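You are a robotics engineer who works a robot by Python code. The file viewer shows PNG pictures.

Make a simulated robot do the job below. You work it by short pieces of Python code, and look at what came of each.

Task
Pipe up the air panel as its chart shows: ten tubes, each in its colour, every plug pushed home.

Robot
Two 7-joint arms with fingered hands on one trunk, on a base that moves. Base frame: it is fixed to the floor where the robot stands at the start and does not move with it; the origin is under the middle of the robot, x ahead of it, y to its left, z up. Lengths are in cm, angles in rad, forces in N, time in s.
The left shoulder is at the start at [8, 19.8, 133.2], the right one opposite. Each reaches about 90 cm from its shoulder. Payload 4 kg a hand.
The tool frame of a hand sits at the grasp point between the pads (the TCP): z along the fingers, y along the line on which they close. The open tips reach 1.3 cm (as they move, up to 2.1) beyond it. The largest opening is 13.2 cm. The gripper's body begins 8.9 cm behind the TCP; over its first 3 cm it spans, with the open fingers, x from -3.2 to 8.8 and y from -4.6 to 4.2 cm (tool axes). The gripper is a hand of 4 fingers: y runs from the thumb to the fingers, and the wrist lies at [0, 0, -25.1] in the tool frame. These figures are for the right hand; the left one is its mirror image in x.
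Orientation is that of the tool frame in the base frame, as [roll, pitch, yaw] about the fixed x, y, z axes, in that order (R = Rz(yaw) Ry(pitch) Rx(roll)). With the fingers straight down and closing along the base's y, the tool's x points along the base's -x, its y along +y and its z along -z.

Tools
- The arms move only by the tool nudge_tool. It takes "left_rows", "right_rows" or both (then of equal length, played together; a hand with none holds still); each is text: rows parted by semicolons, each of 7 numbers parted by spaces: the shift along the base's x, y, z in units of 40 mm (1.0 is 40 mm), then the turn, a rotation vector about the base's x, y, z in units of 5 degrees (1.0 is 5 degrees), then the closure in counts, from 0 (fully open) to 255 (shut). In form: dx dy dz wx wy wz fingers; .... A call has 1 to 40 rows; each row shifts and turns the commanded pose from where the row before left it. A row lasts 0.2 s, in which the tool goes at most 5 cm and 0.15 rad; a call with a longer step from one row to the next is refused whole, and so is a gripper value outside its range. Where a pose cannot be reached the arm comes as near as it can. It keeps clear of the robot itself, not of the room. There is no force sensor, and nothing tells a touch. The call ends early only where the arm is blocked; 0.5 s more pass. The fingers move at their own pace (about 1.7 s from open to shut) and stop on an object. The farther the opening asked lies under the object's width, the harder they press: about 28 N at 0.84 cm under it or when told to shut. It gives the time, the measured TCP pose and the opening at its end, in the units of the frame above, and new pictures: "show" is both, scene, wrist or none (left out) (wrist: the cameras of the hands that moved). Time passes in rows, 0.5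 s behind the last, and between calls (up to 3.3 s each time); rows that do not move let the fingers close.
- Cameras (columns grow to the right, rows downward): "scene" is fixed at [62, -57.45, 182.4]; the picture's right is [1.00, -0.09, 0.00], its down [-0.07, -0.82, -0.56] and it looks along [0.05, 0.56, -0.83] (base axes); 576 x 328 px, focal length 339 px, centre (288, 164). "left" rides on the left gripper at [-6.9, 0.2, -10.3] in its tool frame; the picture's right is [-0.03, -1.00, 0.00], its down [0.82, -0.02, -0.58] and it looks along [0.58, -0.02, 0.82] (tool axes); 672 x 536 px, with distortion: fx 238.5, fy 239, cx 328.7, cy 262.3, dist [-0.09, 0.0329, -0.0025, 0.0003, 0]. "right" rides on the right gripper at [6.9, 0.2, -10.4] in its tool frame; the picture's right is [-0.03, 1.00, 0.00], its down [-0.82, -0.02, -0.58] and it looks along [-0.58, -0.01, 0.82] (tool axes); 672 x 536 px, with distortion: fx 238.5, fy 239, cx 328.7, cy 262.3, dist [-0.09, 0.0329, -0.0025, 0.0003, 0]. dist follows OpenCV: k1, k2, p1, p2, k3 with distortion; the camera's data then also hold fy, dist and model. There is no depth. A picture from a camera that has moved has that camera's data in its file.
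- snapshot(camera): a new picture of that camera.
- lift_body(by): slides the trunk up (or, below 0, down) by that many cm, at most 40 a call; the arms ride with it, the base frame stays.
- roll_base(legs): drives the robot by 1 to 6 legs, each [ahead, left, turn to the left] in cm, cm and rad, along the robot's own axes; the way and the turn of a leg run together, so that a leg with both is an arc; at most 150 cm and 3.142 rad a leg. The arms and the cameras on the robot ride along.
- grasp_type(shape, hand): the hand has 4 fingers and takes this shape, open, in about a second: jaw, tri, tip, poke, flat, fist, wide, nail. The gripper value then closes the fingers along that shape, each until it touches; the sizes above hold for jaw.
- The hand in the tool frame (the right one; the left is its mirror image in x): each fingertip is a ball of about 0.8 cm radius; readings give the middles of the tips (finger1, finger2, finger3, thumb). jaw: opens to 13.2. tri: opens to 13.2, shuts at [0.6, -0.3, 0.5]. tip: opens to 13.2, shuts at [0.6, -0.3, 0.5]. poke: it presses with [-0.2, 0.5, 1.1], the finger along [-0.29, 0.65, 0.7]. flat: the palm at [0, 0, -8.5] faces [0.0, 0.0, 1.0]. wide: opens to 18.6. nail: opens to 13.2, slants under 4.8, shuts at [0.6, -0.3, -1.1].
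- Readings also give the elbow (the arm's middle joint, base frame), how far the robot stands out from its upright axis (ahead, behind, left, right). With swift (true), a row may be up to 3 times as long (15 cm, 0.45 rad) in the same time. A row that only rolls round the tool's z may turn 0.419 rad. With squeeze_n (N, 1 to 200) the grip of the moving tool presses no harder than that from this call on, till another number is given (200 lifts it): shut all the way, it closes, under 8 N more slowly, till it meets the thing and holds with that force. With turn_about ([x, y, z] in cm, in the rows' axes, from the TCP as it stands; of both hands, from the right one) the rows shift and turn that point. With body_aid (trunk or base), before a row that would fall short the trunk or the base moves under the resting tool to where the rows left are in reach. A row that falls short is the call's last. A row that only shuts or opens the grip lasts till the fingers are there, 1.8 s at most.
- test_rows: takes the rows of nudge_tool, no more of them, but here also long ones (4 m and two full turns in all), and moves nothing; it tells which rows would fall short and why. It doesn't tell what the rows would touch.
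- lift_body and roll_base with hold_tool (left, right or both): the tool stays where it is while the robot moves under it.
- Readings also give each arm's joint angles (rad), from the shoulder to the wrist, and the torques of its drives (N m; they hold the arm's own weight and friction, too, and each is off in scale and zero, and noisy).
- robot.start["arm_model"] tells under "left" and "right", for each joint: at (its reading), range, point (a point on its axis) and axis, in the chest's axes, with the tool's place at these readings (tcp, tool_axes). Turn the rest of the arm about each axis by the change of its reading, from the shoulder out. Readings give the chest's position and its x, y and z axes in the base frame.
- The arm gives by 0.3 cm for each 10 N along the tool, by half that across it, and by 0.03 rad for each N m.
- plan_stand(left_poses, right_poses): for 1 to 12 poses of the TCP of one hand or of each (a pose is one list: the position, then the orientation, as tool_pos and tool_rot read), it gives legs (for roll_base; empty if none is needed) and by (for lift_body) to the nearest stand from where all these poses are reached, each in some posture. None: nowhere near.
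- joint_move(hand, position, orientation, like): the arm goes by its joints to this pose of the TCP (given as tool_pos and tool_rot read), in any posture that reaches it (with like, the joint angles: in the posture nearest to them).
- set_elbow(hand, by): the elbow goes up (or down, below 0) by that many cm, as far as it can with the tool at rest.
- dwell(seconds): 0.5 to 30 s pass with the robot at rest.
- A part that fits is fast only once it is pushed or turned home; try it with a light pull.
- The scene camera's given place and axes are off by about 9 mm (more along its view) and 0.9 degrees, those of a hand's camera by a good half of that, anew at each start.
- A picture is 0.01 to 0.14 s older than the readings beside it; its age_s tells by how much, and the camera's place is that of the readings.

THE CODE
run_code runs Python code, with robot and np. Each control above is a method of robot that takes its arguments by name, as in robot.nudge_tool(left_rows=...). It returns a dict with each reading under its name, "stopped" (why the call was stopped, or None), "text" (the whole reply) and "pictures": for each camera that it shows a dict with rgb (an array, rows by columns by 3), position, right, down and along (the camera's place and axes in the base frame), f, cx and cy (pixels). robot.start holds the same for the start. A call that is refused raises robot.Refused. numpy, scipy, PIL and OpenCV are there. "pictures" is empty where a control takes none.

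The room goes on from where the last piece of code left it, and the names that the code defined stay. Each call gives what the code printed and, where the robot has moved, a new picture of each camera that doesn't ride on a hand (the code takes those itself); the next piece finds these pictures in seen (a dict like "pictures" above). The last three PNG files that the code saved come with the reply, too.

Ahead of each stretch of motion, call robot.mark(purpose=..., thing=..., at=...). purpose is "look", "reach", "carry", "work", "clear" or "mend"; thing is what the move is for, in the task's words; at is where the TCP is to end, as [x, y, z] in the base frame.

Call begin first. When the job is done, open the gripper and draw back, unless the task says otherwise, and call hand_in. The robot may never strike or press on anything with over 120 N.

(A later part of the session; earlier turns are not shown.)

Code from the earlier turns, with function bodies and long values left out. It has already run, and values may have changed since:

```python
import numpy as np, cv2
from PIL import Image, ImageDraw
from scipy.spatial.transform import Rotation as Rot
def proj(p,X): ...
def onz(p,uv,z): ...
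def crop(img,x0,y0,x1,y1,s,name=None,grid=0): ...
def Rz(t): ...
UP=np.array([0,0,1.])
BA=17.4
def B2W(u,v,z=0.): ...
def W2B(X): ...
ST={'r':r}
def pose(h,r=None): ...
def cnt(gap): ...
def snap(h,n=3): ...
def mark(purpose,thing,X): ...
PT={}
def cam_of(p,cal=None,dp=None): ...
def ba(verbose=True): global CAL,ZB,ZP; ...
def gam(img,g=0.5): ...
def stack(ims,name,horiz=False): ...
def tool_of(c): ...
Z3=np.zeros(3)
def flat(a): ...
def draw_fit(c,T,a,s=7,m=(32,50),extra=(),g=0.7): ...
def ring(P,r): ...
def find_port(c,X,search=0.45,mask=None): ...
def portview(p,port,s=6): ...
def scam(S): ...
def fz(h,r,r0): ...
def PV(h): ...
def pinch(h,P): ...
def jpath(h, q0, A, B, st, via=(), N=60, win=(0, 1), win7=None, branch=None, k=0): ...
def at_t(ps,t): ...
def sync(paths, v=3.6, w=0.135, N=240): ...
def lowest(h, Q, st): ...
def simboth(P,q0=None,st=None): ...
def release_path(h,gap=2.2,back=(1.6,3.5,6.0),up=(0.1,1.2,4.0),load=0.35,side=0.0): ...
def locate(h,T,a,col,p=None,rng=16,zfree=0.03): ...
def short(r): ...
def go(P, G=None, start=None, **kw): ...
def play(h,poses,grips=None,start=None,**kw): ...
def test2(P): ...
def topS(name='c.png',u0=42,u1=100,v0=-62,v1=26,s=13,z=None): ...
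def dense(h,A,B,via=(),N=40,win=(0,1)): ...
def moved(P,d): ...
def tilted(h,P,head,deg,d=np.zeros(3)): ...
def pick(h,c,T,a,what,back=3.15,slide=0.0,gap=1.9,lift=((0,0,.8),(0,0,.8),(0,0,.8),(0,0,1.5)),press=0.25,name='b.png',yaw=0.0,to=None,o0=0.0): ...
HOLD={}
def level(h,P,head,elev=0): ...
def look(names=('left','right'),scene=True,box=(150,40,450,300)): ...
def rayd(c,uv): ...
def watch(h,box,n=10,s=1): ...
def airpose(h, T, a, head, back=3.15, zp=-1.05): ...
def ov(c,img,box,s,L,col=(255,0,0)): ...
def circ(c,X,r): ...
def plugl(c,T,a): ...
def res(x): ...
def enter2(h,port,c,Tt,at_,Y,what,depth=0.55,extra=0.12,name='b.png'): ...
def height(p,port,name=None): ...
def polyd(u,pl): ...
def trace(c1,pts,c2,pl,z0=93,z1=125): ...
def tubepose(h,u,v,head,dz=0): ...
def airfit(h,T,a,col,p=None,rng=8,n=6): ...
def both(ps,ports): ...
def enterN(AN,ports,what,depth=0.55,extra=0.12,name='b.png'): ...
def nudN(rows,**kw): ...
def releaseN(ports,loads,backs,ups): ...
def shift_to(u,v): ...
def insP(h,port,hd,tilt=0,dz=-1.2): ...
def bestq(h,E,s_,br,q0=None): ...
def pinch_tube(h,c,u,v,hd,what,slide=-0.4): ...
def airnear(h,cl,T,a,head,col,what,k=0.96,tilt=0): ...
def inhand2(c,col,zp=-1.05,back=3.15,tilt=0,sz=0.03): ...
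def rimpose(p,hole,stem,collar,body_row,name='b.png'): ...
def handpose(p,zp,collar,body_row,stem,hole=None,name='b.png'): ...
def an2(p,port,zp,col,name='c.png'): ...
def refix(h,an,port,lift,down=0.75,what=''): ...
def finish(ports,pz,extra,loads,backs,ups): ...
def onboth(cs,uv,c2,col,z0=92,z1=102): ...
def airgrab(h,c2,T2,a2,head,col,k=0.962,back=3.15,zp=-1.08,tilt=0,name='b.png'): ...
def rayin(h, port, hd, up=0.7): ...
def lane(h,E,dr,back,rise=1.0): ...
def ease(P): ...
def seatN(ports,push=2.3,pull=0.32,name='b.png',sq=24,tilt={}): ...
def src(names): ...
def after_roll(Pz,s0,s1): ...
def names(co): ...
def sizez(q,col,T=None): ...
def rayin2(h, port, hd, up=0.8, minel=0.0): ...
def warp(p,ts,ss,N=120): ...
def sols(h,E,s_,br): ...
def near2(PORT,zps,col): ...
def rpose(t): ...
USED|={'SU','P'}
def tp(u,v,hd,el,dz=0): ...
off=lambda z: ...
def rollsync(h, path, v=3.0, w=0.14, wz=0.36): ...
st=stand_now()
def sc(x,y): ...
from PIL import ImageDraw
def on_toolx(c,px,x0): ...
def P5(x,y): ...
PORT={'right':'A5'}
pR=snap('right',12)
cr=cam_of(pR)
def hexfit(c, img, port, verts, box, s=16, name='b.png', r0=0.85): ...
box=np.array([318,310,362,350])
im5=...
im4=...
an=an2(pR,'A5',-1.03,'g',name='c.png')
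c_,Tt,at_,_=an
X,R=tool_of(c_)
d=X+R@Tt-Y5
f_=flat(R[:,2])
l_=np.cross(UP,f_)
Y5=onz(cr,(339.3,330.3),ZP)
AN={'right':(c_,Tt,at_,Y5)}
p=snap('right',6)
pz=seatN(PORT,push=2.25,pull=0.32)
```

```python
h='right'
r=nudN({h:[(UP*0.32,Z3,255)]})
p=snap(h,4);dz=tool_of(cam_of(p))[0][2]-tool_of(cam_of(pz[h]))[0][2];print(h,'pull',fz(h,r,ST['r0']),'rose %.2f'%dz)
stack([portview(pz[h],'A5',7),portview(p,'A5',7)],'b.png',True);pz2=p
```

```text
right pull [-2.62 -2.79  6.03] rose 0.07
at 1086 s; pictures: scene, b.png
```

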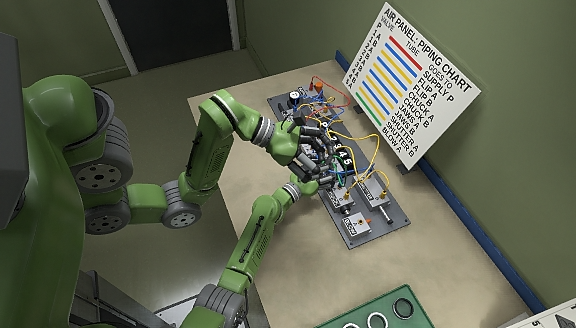

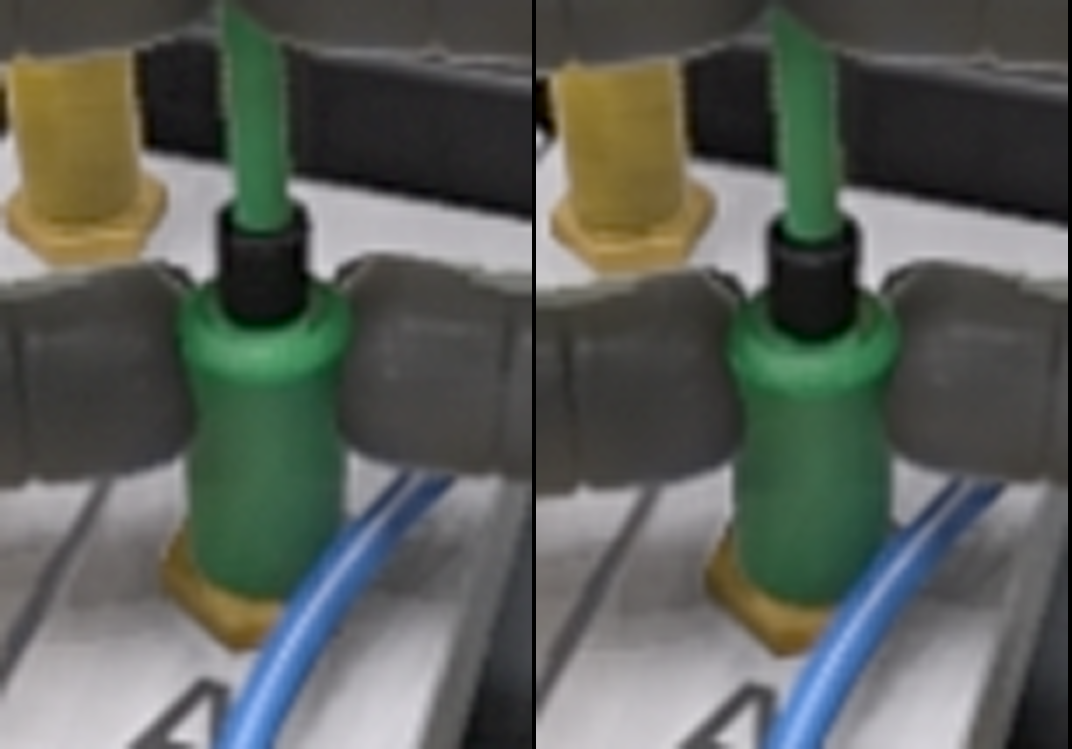

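```python
h='right'
S_,rp,gr=release_path(h,load=0.45,back=(1.6,4,7.2),up=(0.1,0.9,2.4))
A2=rp[-1];qR=np.array(ST['r']['right_joint angles'])
stt=simboth({h:rp});q2=stt['right']
PARK=level(h,B2W(67.5,-58.5)+UP*103,-8,10)
p2=pinch(h,A2);print(W2B(p2))
pth=jpath(h,q2,A2,PARK,st,via=[B2W(67.8,-28.2)+UP*100,B2W(65,-33.5)+UP*101.5,B2W(64.5,-43)+UP*102.5],N=240)
P2=ease(sync({h:pth},v=3.6,w=0.125))
PR={h:rp+P2[h]};GR={h:gr+[cnt(2.2)]*len(P2[h])}
for Pz in PR[h]: print(W2B(pinch(h,Pz)),np.round(np.degrees(np.arctan2(Pz[1][1,2],Pz[1][0,2]))-BA,1),np.round(np.degrees(np.arcsin(-Pz[1][2,2])),1))
simboth(PR);print(test2(PR))
ps=look(('left','right'))
```

```text
right 5 err 0.01 end [-0.93 -0.04  0.46  1.18  1.45  0.68 -0.23] margin [0.93 1.11 0.69 0.9  1.41 2.18 2.77] minJ6 0.59 step 0.14
    over bench, panel [ 3.5 -1.1]
  arms gap min 6.9 at 4, end 6.9
[ 71.34 -25.39  97.37]
[ 78.1  -22.92  94.97] 20.0 0.4
[ 78.1  -22.92  94.97] 20.0 0.4
[ 76.6  -23.47  95.07] 20.0 0.4
[ 74.34 -24.29  95.87] 20.0 0.4
[ 71.34 -25.39  97.37] 20.0 0.4
[ 68.97 -26.93  99.18] 20.4 -0.8
[ 67.03 -29.35 100.47] 20.0 -1.1
[ 65.47 -32.26 101.27] 19.1 -0.7
[ 64.56 -35.48 101.8 ] 17.4 0.2
[ 64.37 -38.83 102.19] 14.8 1.4
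[ 64.47 -42.19 102.45] 11.8 2.8
[ 64.64 -45.55 102.63] 8.5 4.3
[ 65.05 -48.87 102.78] 4.7 5.9
[ 65.67 -52.13 102.9 ] 0.7 7.3
[ 66.49 -55.35 102.97] -3.6 8.7
[ 67.14 -57.36 103.  ] -8.0 10.0
[ 67.5 -58.5 103. ] -8.0 10.0
 right 17 err 0.01 end [-0.5  -0.84  0.87  1.79  1.89  0.89 -0.82] margin [0.9  0.32 0.69 0.76 0.97 1.92 2.19] minJ6 0.59 step 0.14
    over bench, panel [ 3.5 -1.1]
  arms gap min 5.4 at 6, end 16.9
['every row is in reach']
True
at 1086 s; pictures: scene, b.png, a.png
```

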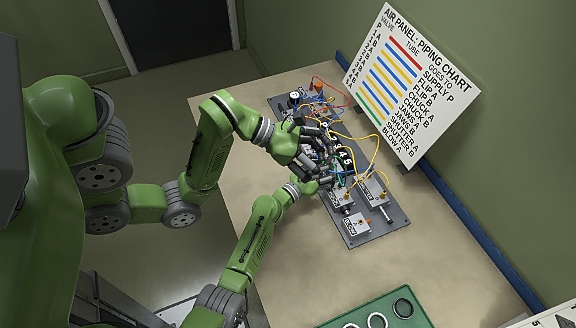

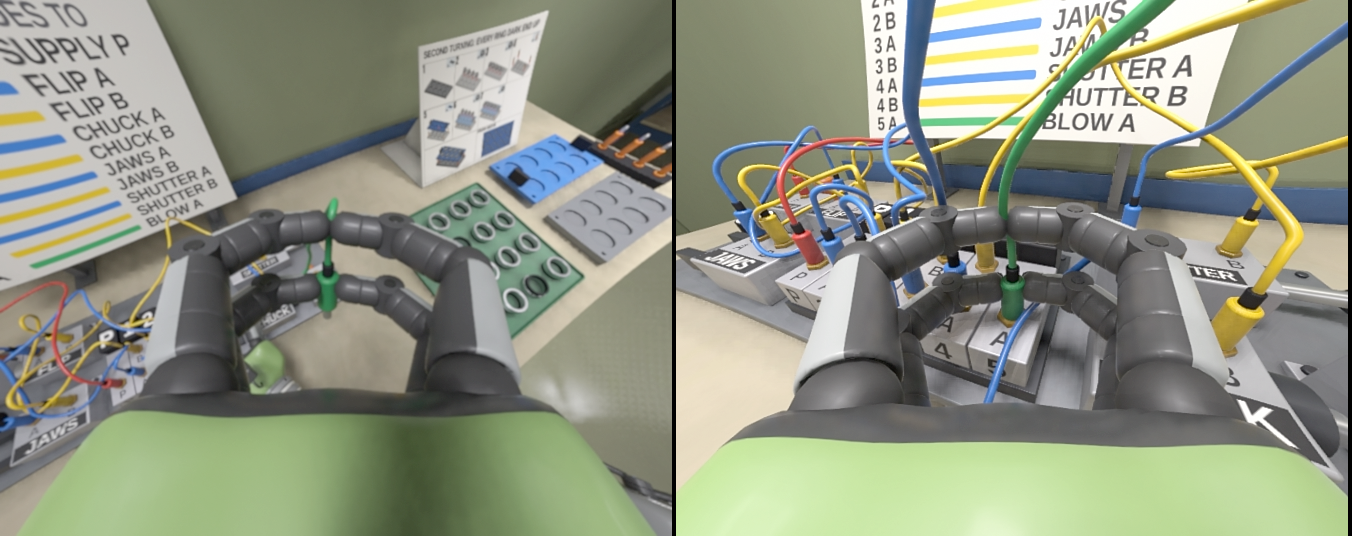

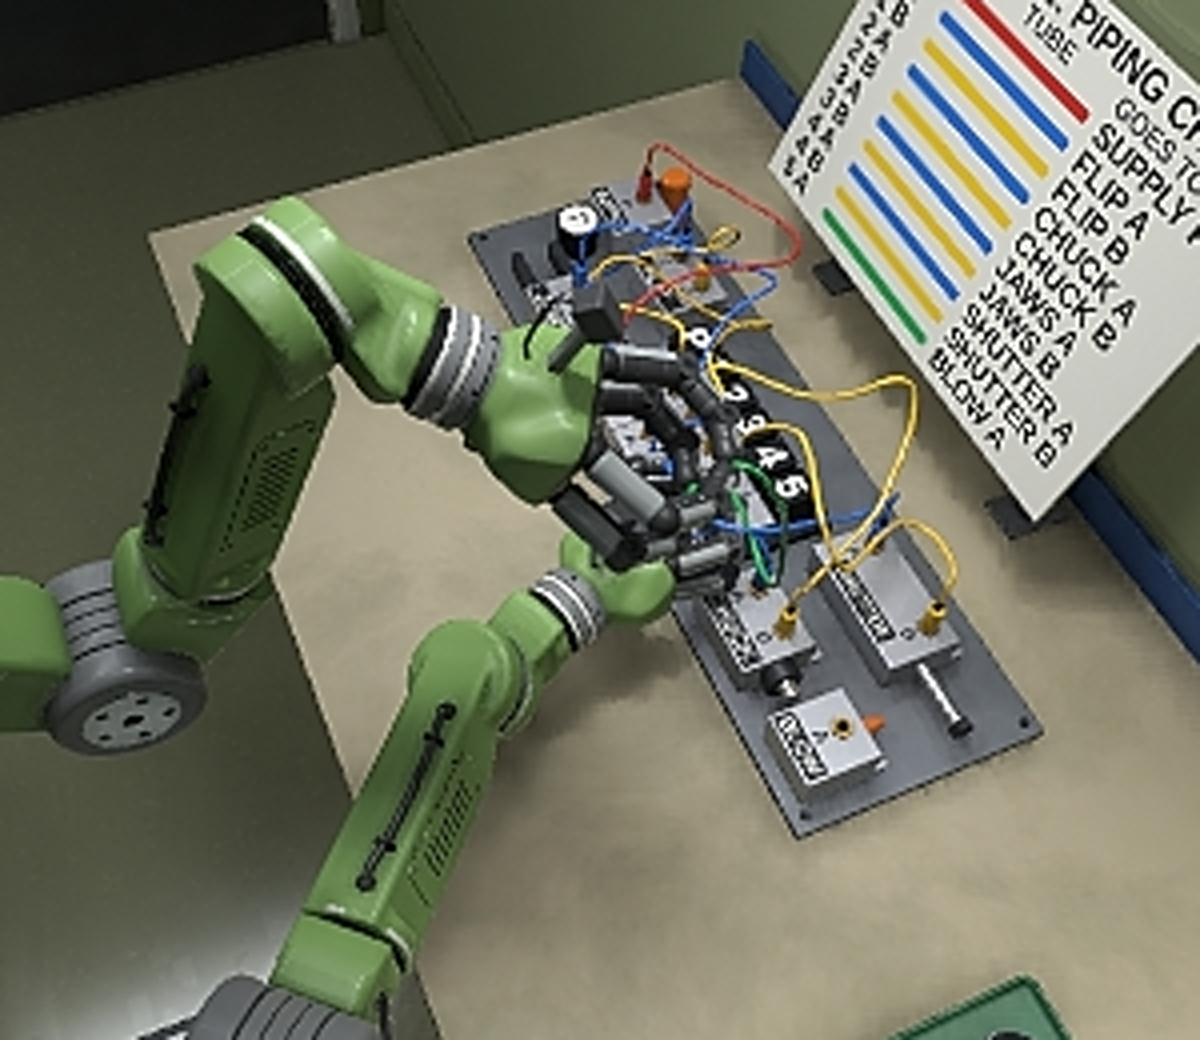

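```python
cs=scam(ps['scene']);cr=cam_of(ps['right']);cl=cam_of(ps['left'])
frs=[robot.snapshot(camera='scene')['pictures']['scene']['rgb'].astype(float) for i in range(8)];S8=np.mean(frs,0)
crop(gam(S8,.7),285,125,385,205,12,'a.png',grid=5)
im=Image.fromarray(np.clip(gam(ps['right']['rgb'],.7)[0:300,180:672],0,255).astype(np.uint8)).resize((492*3,900),Image.LANCZOS);d=ImageDraw.Draw(im)
for p_ in [(860,518),(830,523),(800,526),(770,530),(745,528),(720,525)]:
    zs=(98,100,102,104,106,108,110)
    pts=[(proj(cr,onz(cs,sc(*p_),z))-[180,0]+.5)*3 for z in zs];pts=[(q,z) for q,z in zip(pts,zs) if abs(q).max()<4000]
    d.line([tuple(q) for q,z in pts],fill=(255,0,0))
    for q,z in pts: d.text(tuple(q),'%d/%d'%(p_[0],z),fill=(255,0,255))
    print(p_,[W2B(onz(cs,sc(*p_),z)).round(1).tolist() for z in (102,104,106,108,110)])
im.save('b.png');print(W2B(np.array(cr['position'])))
crop(gam(ps['left']['rgb'],.6),180,200,380,400,5,'c.png',grid=20)
```

```text
(860, 518) [[85.2, -31.9, 102.0], [84.2, -32.9, 104.0], [83.1, -34.0, 106.0], [82.0, -35.0, 108.0], [81.0, -36.0, 110.0]]
(830, 523) [[83.0, -31.5, 102.0], [82.0, -32.5, 104.0], [81.0, -33.6, 106.0], [80.0, -34.6, 108.0], [78.9, -35.6, 110.0]]
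(800, 526) [[80.8, -30.9, 102.0], [79.9, -32.0, 104.0], [78.9, -33.0, 106.0], [78.0, -34.1, 108.0], [77.0, -35.1, 110.0]]
(770, 530) [[78.6, -30.5, 102.0], [77.7, -31.5, 104.0], [76.8, -32.6, 106.0], [75.9, -33.6, 108.0], [75.0, -34.7, 110.0]]
(745, 528) [[77.0, -29.6, 102.0], [76.2, -30.7, 104.0], [75.3, -31.8, 106.0], [74.4, -32.9, 108.0], [73.6, -33.9, 110.0]]
(720, 525) [[75.5, -28.7, 102.0], [74.6, -29.8, 104.0], [73.8, -30.9, 106.0], [73.0, -32.0, 108.0], [72.2, -33.1, 110.0]]
[ 69.04 -26.52 103.35]
at 1086 s; pictures: a.png, b.png, c.png
```

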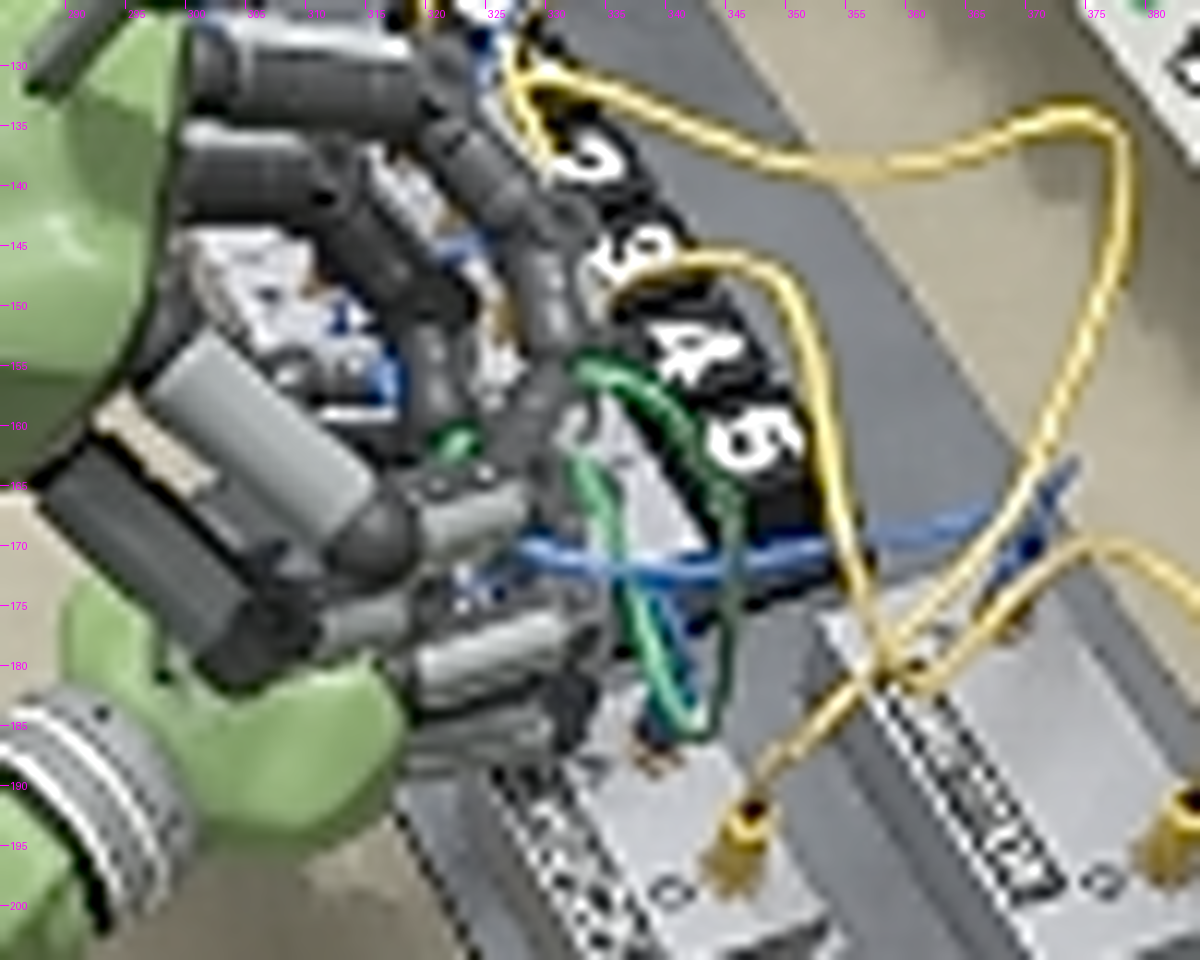

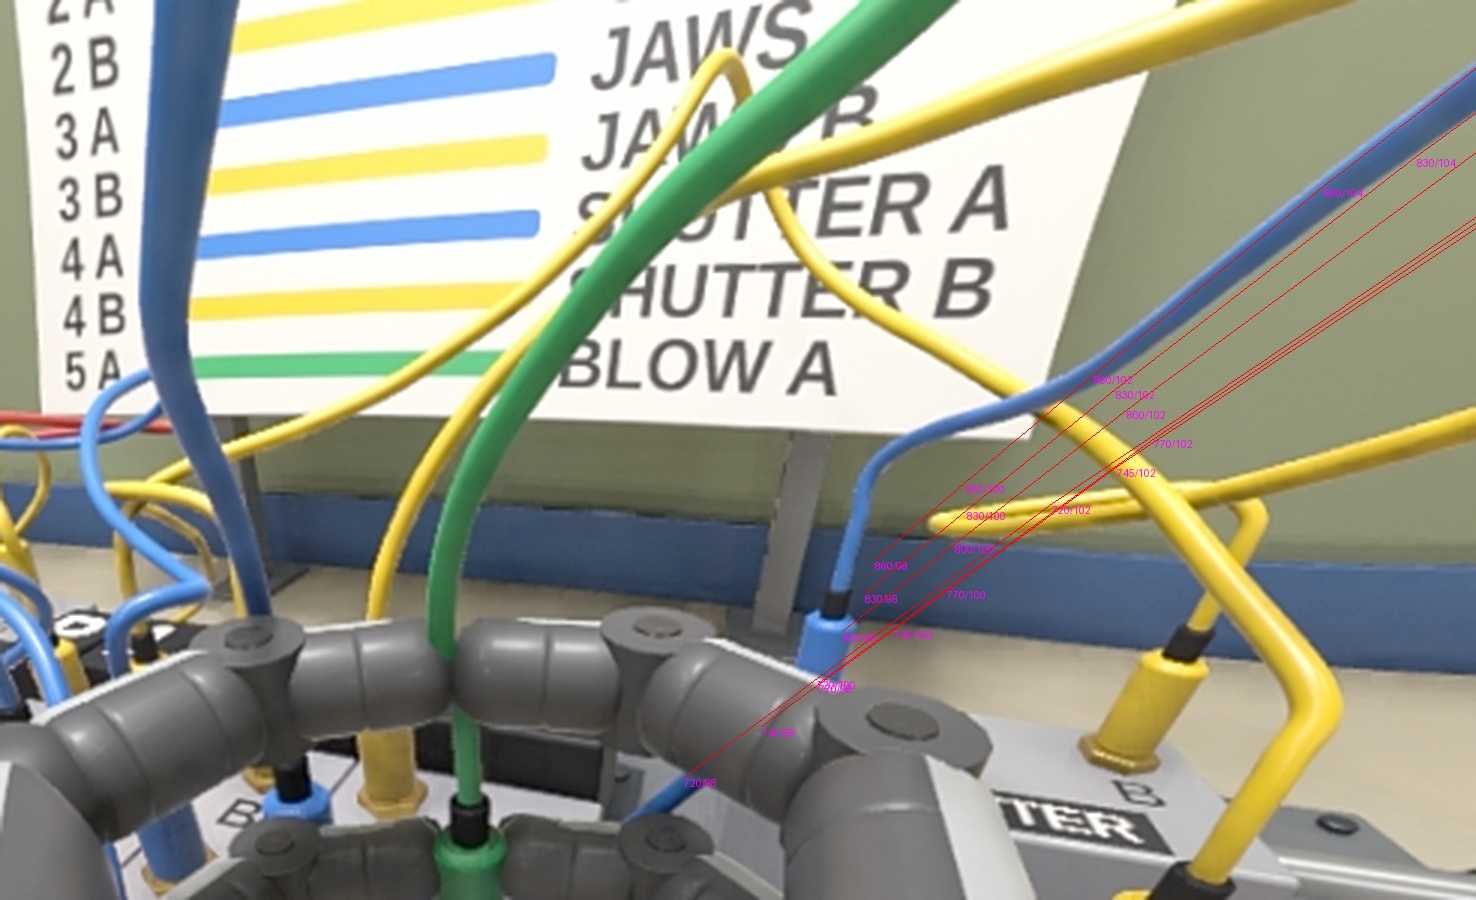

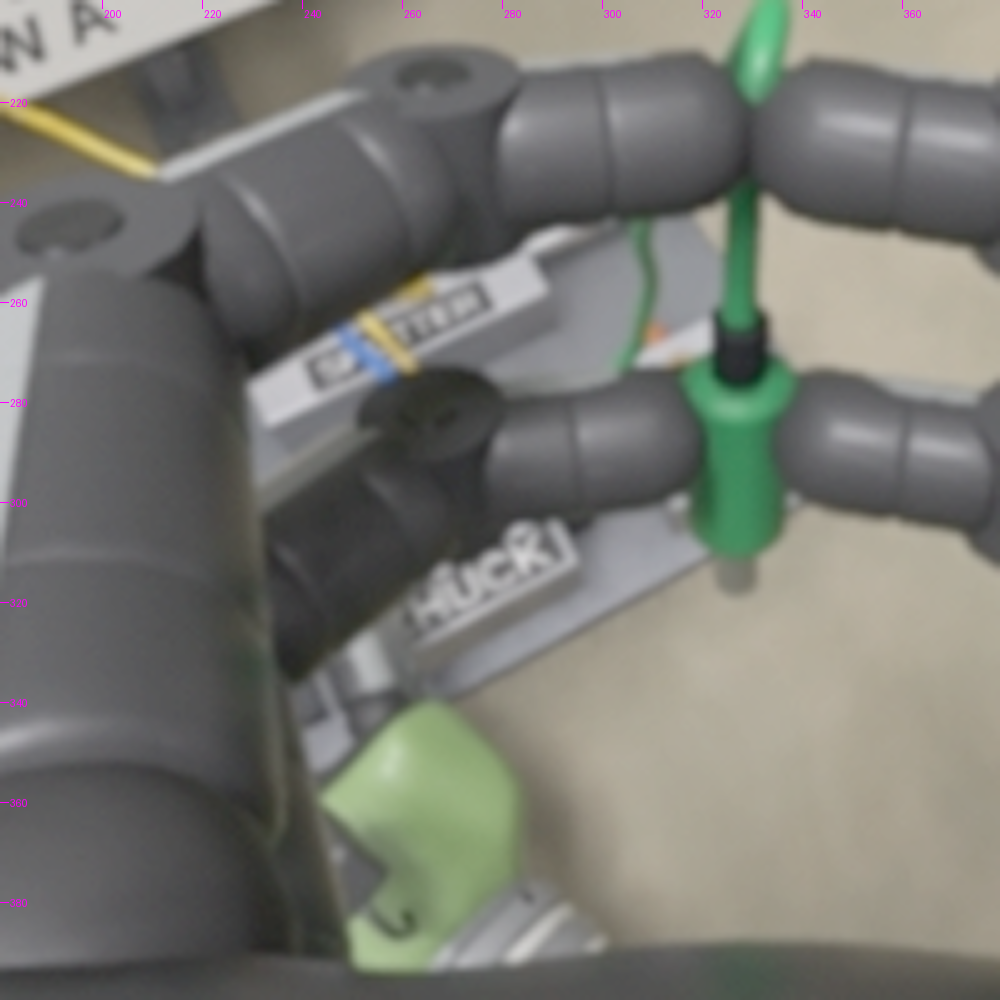

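```python
USED.add('A5')
mark('clear','green plug in 5A',PR['right'][-1][0])
go(PR,GR,start={'right':S_},squeeze_n=5)
ps=look()
```

```text
right t 1091.1 at [ 68.97 -58.65 104.73] err [0.18 0.03 0.13] 0.5 deg gap 2.31 q [-0.5  -0.81  0.86  1.78  1.88  0.89 -0.81]
at 1091 s; pictures: scene, b.png, a.png
```

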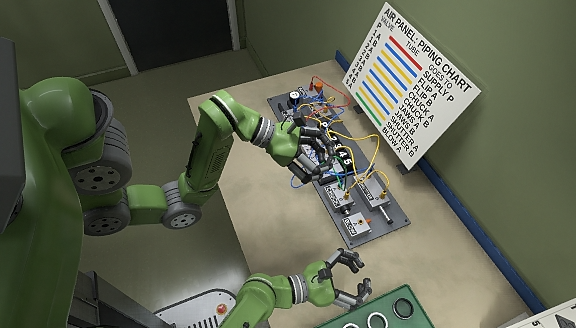

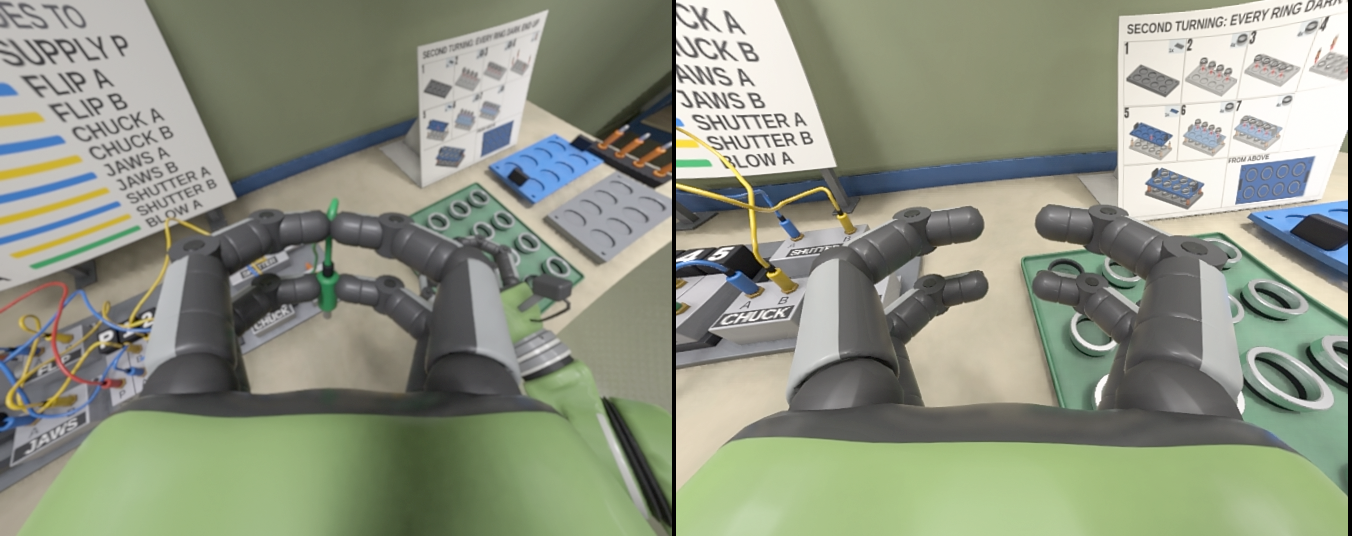

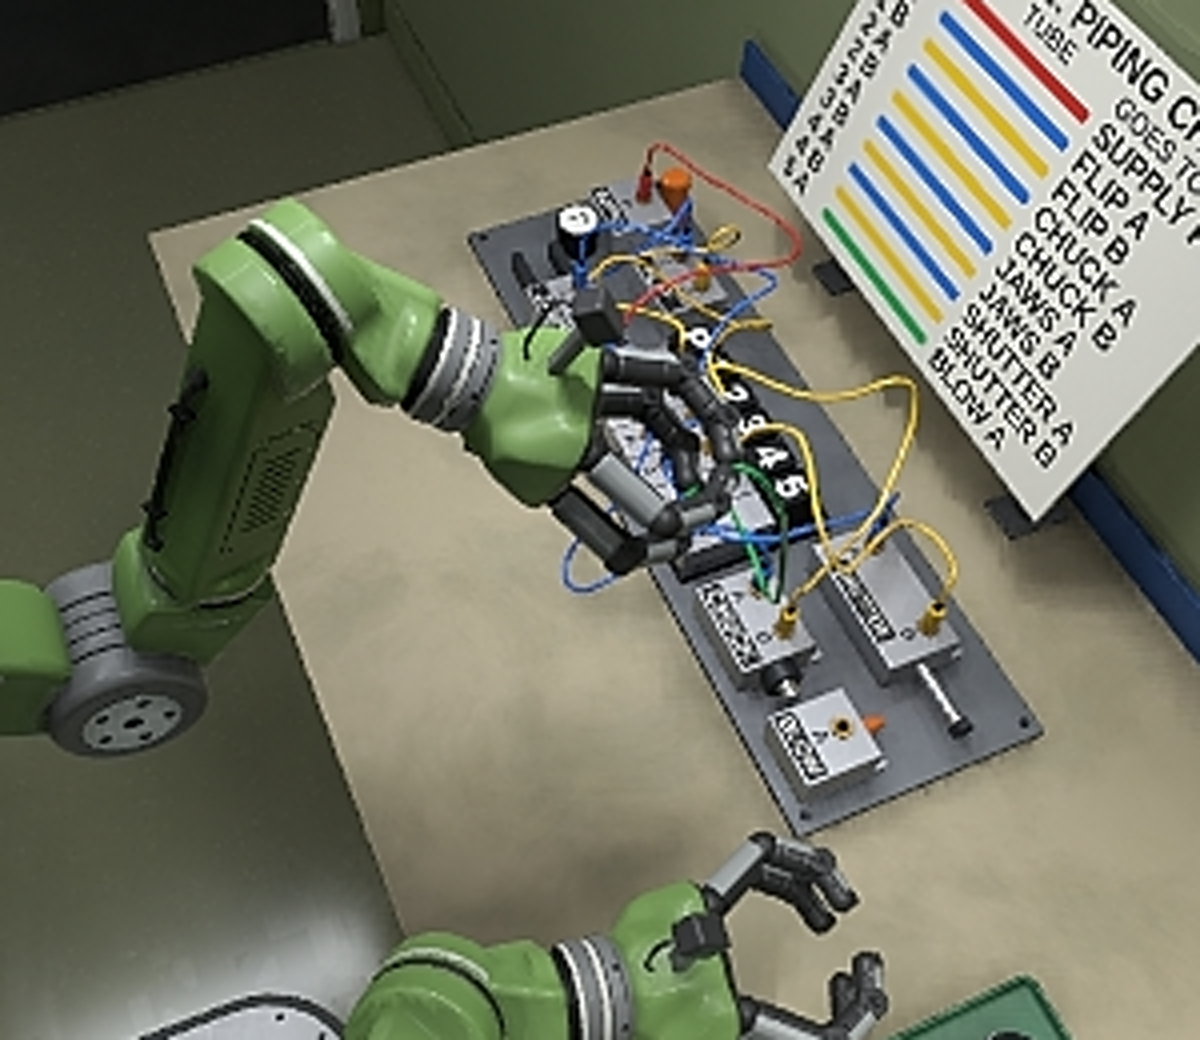

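```python
pL=snap('left',10);cl=cam_of(pL)
frs=[robot.snapshot(camera='scene')['pictures']['scene']['rgb'].astype(float) for i in range(8)];S8=np.mean(frs,0)
crop(gam(S8,.7),285,135,385,215,12,'a.png',grid=5)
im=crop(gam(pL['rgb'],.6),230,180,380,340,7);d=ImageDraw.Draw(im)
for p_ in [(750,468),(775,485),(785,510),(784,550),(780,590),(772,600),(757,580),(748,545),(737,515)]:
    zs=(102,105,108,111,114,117,120,123,126)
    pts=[(proj(cl,onz(cs,sc(*p_),z))-[230,180]+.5)*7 for z in zs];pts=[(q,z) for q,z in zip(pts,zs) if abs(q).max()<4000]
    d.line([tuple(q) for q,z in pts],fill=(255,0,0))
    for q,z in pts: d.text(tuple(q),'%d/%d'%(p_[1],z),fill=(255,255,0))
    print(p_,[W2B(onz(cs,sc(*p_),z)).round(1).tolist() for z in (105,111,117,123)])
im.save('b.png')
print(sizez(pL,'g'),inhand2(cl,'g',zp=-0.52),ST['r']['left_finger_gap'],ST['r']['left_fingertips'])
crop(gam(pL['rgb'],.6),290,195,375,335,7,'c.png')
```

```text
(750, 468) [[78.4, -26.8, 105.0], [75.6, -30.4, 111.0], [72.8, -33.9, 117.0], [70.0, -37.5, 123.0]]
(775, 485) [[79.4, -28.8, 105.0], [76.5, -32.2, 111.0], [73.6, -35.6, 117.0], [70.7, -39.0, 123.0]]
(785, 510) [[79.0, -30.9, 105.0], [76.2, -34.2, 111.0], [73.3, -37.4, 117.0], [70.5, -40.7, 123.0]]
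(784, 550) [[77.4, -33.9, 105.0], [74.7, -36.9, 111.0], [72.0, -39.9, 117.0], [69.2, -42.9, 123.0]]
(780, 590) [[75.7, -36.6, 105.0], [73.1, -39.4, 111.0], [70.5, -42.2, 117.0], [67.9, -45.1, 123.0]]
(772, 600) [[74.8, -37.1, 105.0], [72.3, -39.9, 111.0], [69.7, -42.7, 117.0], [67.2, -45.4, 123.0]]
(757, 580) [[74.6, -35.3, 105.0], [72.1, -38.2, 111.0], [69.6, -41.2, 117.0], [67.0, -44.1, 123.0]]
(748, 545) [[75.3, -32.6, 105.0], [72.7, -35.7, 111.0], [70.2, -38.8, 117.0], [67.6, -42.0, 123.0]]
(737, 515) [[75.7, -30.1, 105.0], [73.1, -33.4, 111.0], [70.5, -36.7, 117.0], [67.9, -40.0, 123.0]]
(array([ 1.84, -0.01, -0.52]), array([ 1. , -0. ,  0.1]), array([ 0.17,  0.  , -0.07, -0.  ,  0.05,  0.04])) (array([ 4.98, -0.02, -0.22]), array([ 1. , -0. ,  0.1]), array([ 0.17,  0.  , -0.07,  0.03,  0.05,  0.02])) 0.23 [[-1.79, 0.7, -1.03], [1.79, 1.05, -1.19], [1.83, -1.08, -1.23], [-1.9, -0.79, -1.15]]
at 1091 s; pictures: a.png, b.png, c.png
```

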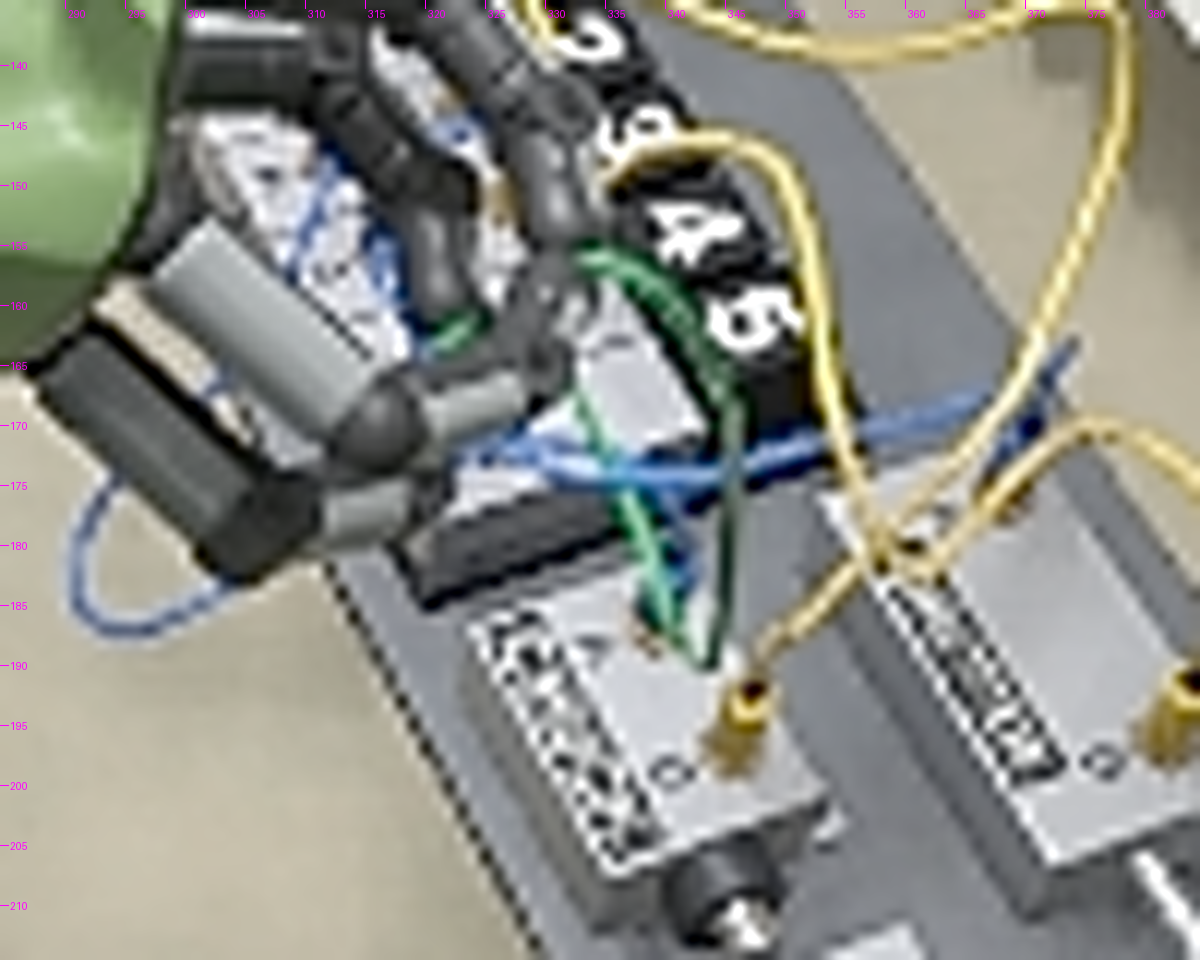

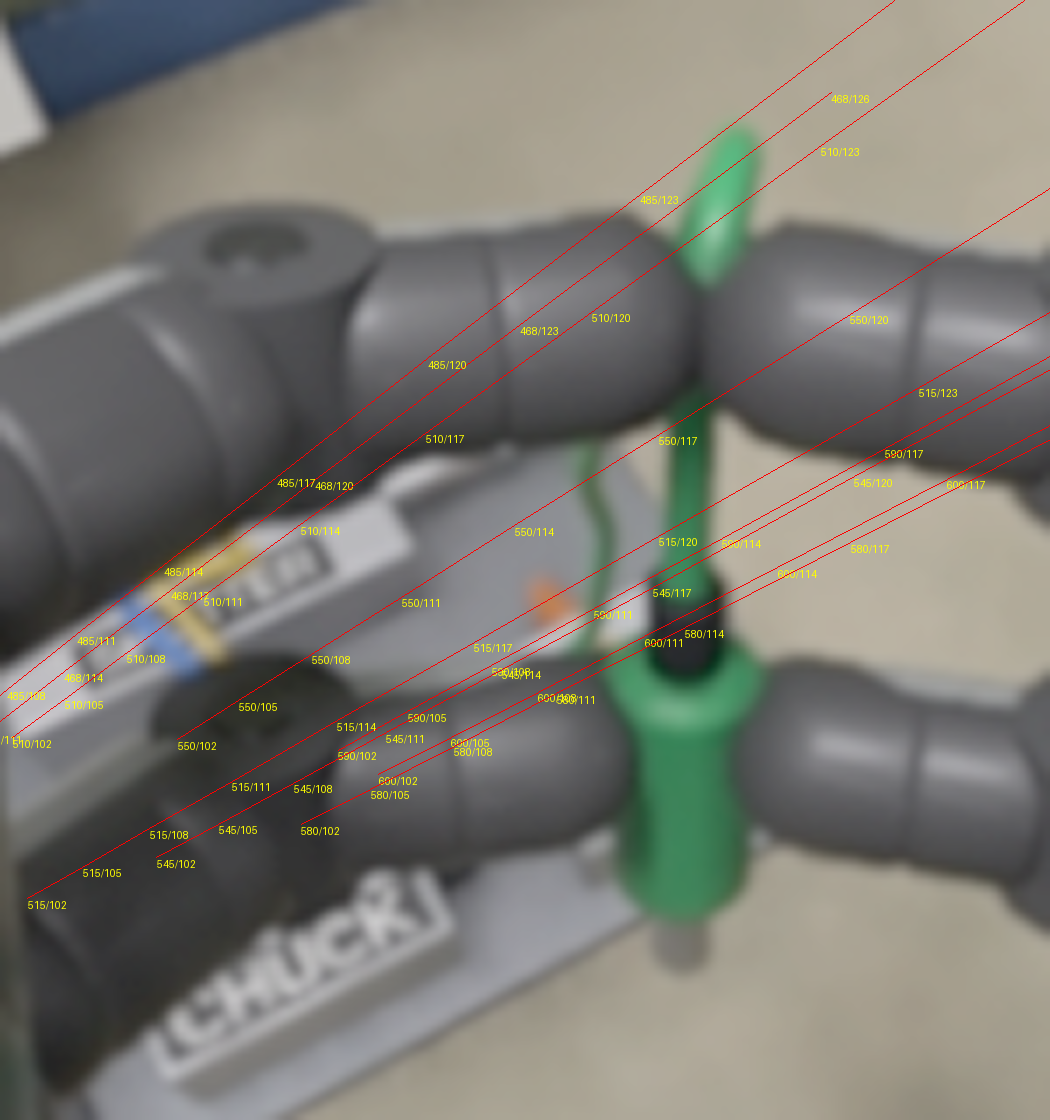

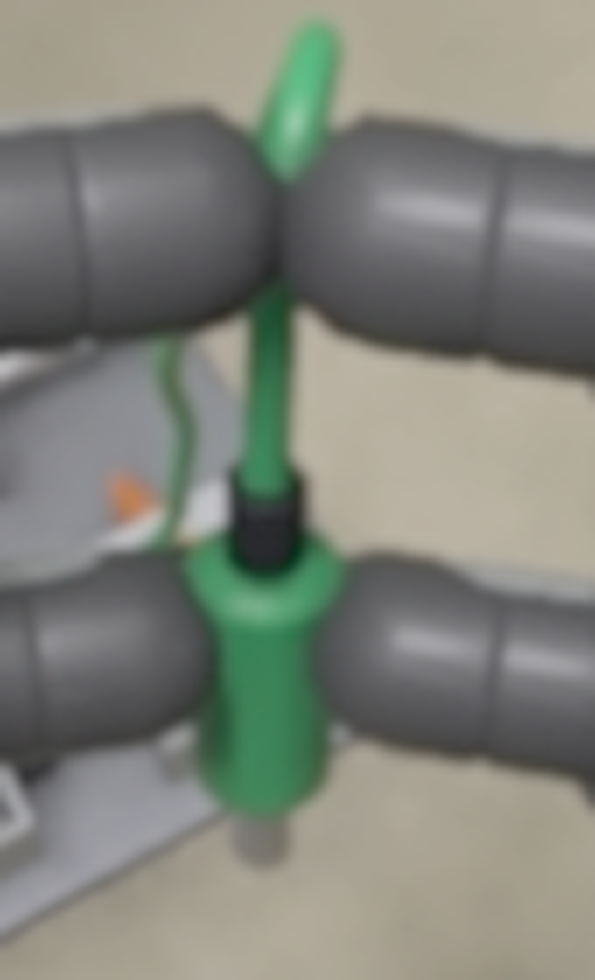

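```python
h='left';TtL,atL,rr=inhand2(cl,'g',zp=-0.52);HOLD[h]=(TtL,atL)
AL=pose(h);qL=np.array(ST['r']['left_joint angles'])
E,dr=rayin2(h,'BL',-31,minel=0);pE=pinch(h,E);print(W2B(pE),W2B(dr),np.degrees(np.arcsin(-E[1][2,2])))
viaL=[B2W(71,-41)+UP*117.5,B2W(75,-43.5)+UP*110,B2W(76.8,-42.6)+UP*102.5,pE-dr*1.2,pE-dr*.5]
pl=jpath(h,qL,AL,E,st,via=viaL,win=(0,.85),N=240)
PL=ease(sync({h:pl},v=2.0,w=0.09))
for Pz in PL[h]: print(W2B(pinch(h,Pz)),'head %.1f elev %.1f roll %.1f'%(np.degrees(np.arctan2(Pz[1][1,2],Pz[1][0,2]))-BA,np.degrees(np.arcsin(-Pz[1][2,2])),np.degrees(np.arcsin(Pz[1][2,1]))),np.round(np.linalg.norm(pinch(h,Pz)-PT['A5']-UP*4),1))
simboth(PL);print(test2(PL))
```

```text
[ 78.81 -42.12  97.  ] [ 0.65 -0.39 -1.  ] 5.461628020300639
[ 67.84 -38.34 120.76] head -33.9 elev 24.8 roll -0.6 30.0
[ 69.09 -39.48 119.64] head -37.5 elev 22.7 roll -1.2 29.3
[ 70.31 -40.49 118.34] head -40.4 elev 20.1 roll -1.8 28.5
[ 71.48 -41.33 116.86] head -42.5 elev 17.2 roll -2.2 27.7
[ 72.56 -42.07 115.25] head -43.8 elev 14.5 roll -2.6 26.8
[ 73.53 -42.72 113.56] head -44.3 elev 11.9 roll -2.9 26.0
[ 74.38 -43.22 111.77] head -44.0 elev 9.5 roll -2.9 25.1
[ 75.04 -43.51 109.87] head -42.8 elev 7.1 roll -2.7 24.2
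[ 75.54 -43.48 107.92] head -40.8 elev 5.1 roll -2.1 23.2
[ 75.98 -43.23 105.99] head -38.3 elev 3.6 roll -1.4 22.0
[ 76.41 -42.88 104.08] head -35.5 elev 2.5 roll -0.4 21.0
[ 76.88 -42.54 102.19] head -32.4 elev 1.8 roll 0.9 20.0
[ 77.35 -42.01 100.38] head -29.9 elev 2.2 roll 1.7 19.1
[ 77.9  -41.64  98.58] head -29.5 elev 3.9 roll 0.9 18.5
[ 78.48 -41.95  97.56] head -30.0 elev 5.5 roll 0.2 18.7
[ 78.81 -42.12  97.  ] head -30.0 elev 5.5 roll 0.2 18.9
 left 16 err 0.02 end [-0.11 -0.11  0.2   1.64  1.17 -0.56  0.69] margin [1.76 0.89 0.66 0.6  1.63 0.87 1.01] minJ6 0.56 step 0.13
    over bench, panel [6.6 1.7]
  arms gap min 5.9 at 8, end 9.1
['every row is in reach']
True
at 1091 s; pictures: scene
```

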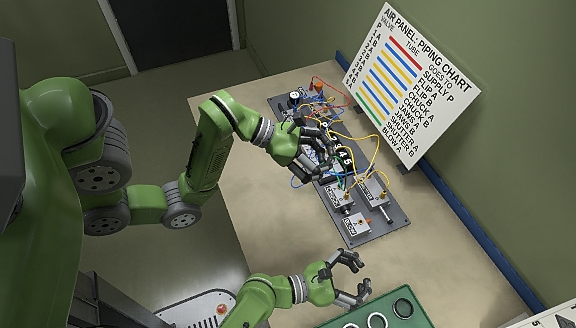

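```python
from scipy.spatial.transform import Slerp
sl=Slerp([0,1],Rot.from_matrix([AL[1],E[1]]))
pl2=[]
for i,Pz in enumerate(pl):
    s_=min(1,i/240/0.7);s_=s_*s_*(3-2*s_)*.5+s_*.5;R=sl(s_).as_matrix();pl2.append((pinch(h,Pz)-R@PV(h),R))
PL=ease(sync({h:pl2},v=2.0,w=0.09))
for Pz in PL[h]: print(W2B(pinch(h,Pz)),'head %.1f elev %.1f roll %.1f'%(np.degrees(np.arctan2(Pz[1][1,2],Pz[1][0,2]))-BA,np.degrees(np.arcsin(-Pz[1][2,2])),np.degrees(np.arcsin(Pz[1][2,1]))))
simboth(PL);assert test2(PL)
k=[i for i,Pz in enumerate(PL[h]) if pinch(h,Pz)[2]<103][0]
mark('carry','green plug to BLOW A',E[0])
go({h:PL[h][:k+1]},start={h:AL})
ps=look()
```

```text
[ 67.83 -38.34 120.76] head -29.9 elev 25.4 roll -0.1
[ 69.09 -39.47 119.65] head -29.9 elev 23.7 roll -0.0
[ 70.3  -40.48 118.36] head -29.9 elev 21.5 roll -0.0
[ 71.45 -41.32 116.89] head -29.9 elev 19.0 roll 0.0
[ 72.53 -42.05 115.3 ] head -29.9 elev 16.5 roll 0.1
[ 73.5  -42.7  113.62] head -29.9 elev 14.0 roll 0.1
[ 74.35 -43.2  111.83] head -30.0 elev 11.6 roll 0.1
[ 75.02 -43.51 109.94] head -30.0 elev 9.3 roll 0.2
[ 75.52 -43.49 107.99] head -30.0 elev 7.3 roll 0.2
[ 75.96 -43.24 106.06] head -30.0 elev 5.9 roll 0.2
[ 76.39 -42.9  104.16] head -30.0 elev 5.5 roll 0.2
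[ 76.86 -42.56 102.29] head -30.0 elev 5.5 roll 0.2
[ 77.33 -42.04 100.46] head -30.0 elev 5.5 roll 0.2
[ 77.88 -41.64  98.62] head -30.0 elev 5.5 roll 0.2
[ 78.49 -41.95  97.57] head -30.0 elev 5.5 roll 0.2
[ 78.81 -42.12  97.  ] head -30.0 elev 5.5 roll 0.2
 left 16 err 0.02 end [-0.11 -0.06  0.11  1.7   1.16 -0.57  0.71] margin [1.69 0.88 0.56 0.54 1.7  0.87 0.96] minJ6 0.57 step 0.15
    over bench, panel [6.5 1.7]
  arms gap min 5.1 at 8, end 9.1
['every row is in reach']
left t 1094.0 at [ 77.79 -43.04 103.82] err [-0.07  0.11 -0.16] 0.3 deg gap 0.23 q [-0.12 -0.21  0.31  1.8   0.96 -0.68  1.  ]
at 1094 s; pictures: scene, b.png, a.png
```

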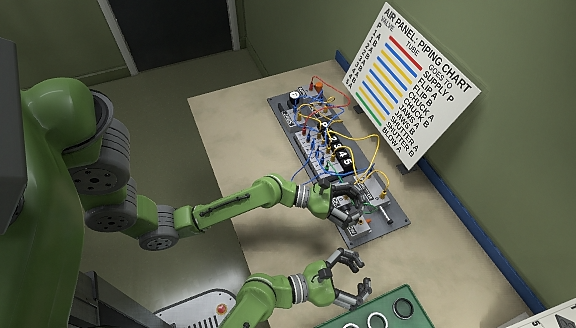

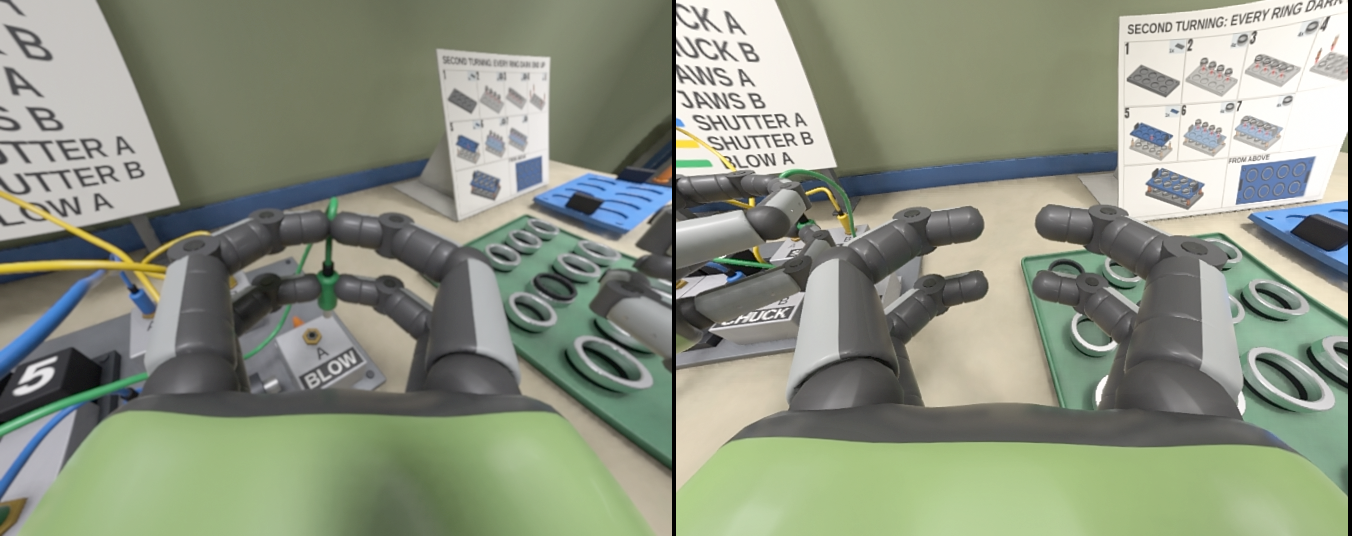

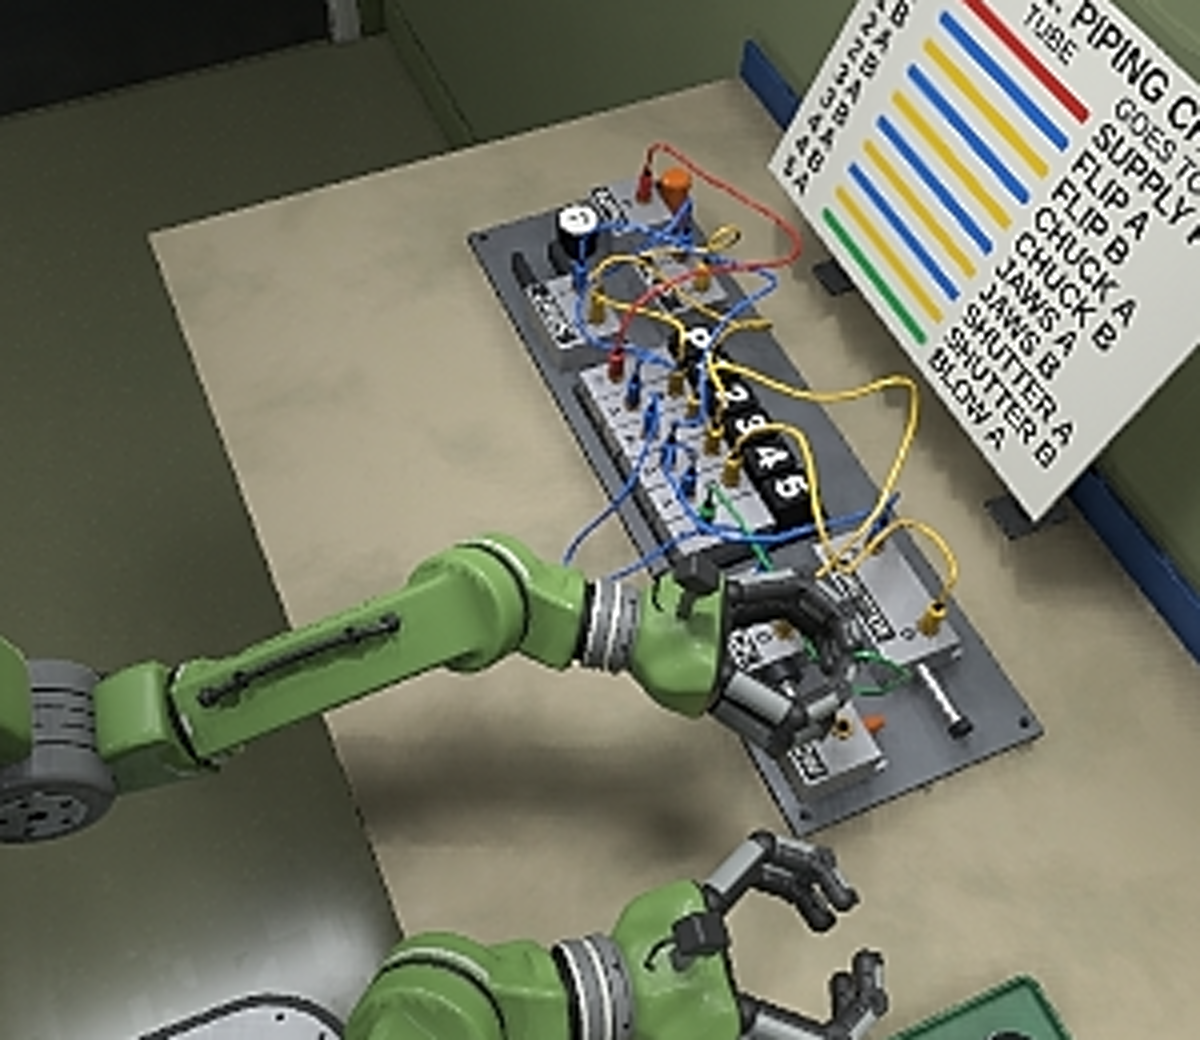

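```python
pL=snap('left',8);cl=cam_of(pL)
Y,sc_,n_=find_port(cl,PT['BL']);print('port',W2B(Y-PT['BL']),sc_,n_)
print(sizez(pL,'g'));TtL,atL,rr=inhand2(cl,'g',zp=-0.52);print(TtL,atL,rr);HOLD['left']=(TtL,atL)
X,R=tool_of(cl)
stack([draw_fit(cl,X+R@TtL,R@atL,s=6,m=(50,70),extra=[ring(Y,.45)]),crop(gam(snap('right',8)['rgb'],.7),60,160,200,300,6)],'b.png',True)
```

```text
port [0.17 0.09 0.  ] 0.9564773440361023 43.0
(array([ 1.81, -0.01, -0.5 ]), array([ 0.99, -0.01,  0.11]), array([-0.28,  0.  , -0.06, -0.01,  0.07,  0.05]))
[ 4.93 -0.03 -0.18] [ 0.99 -0.01  0.11] [-0.29  0.   -0.05  0.    0.08  0.04]
at 1094 s; pictures: b.png
```

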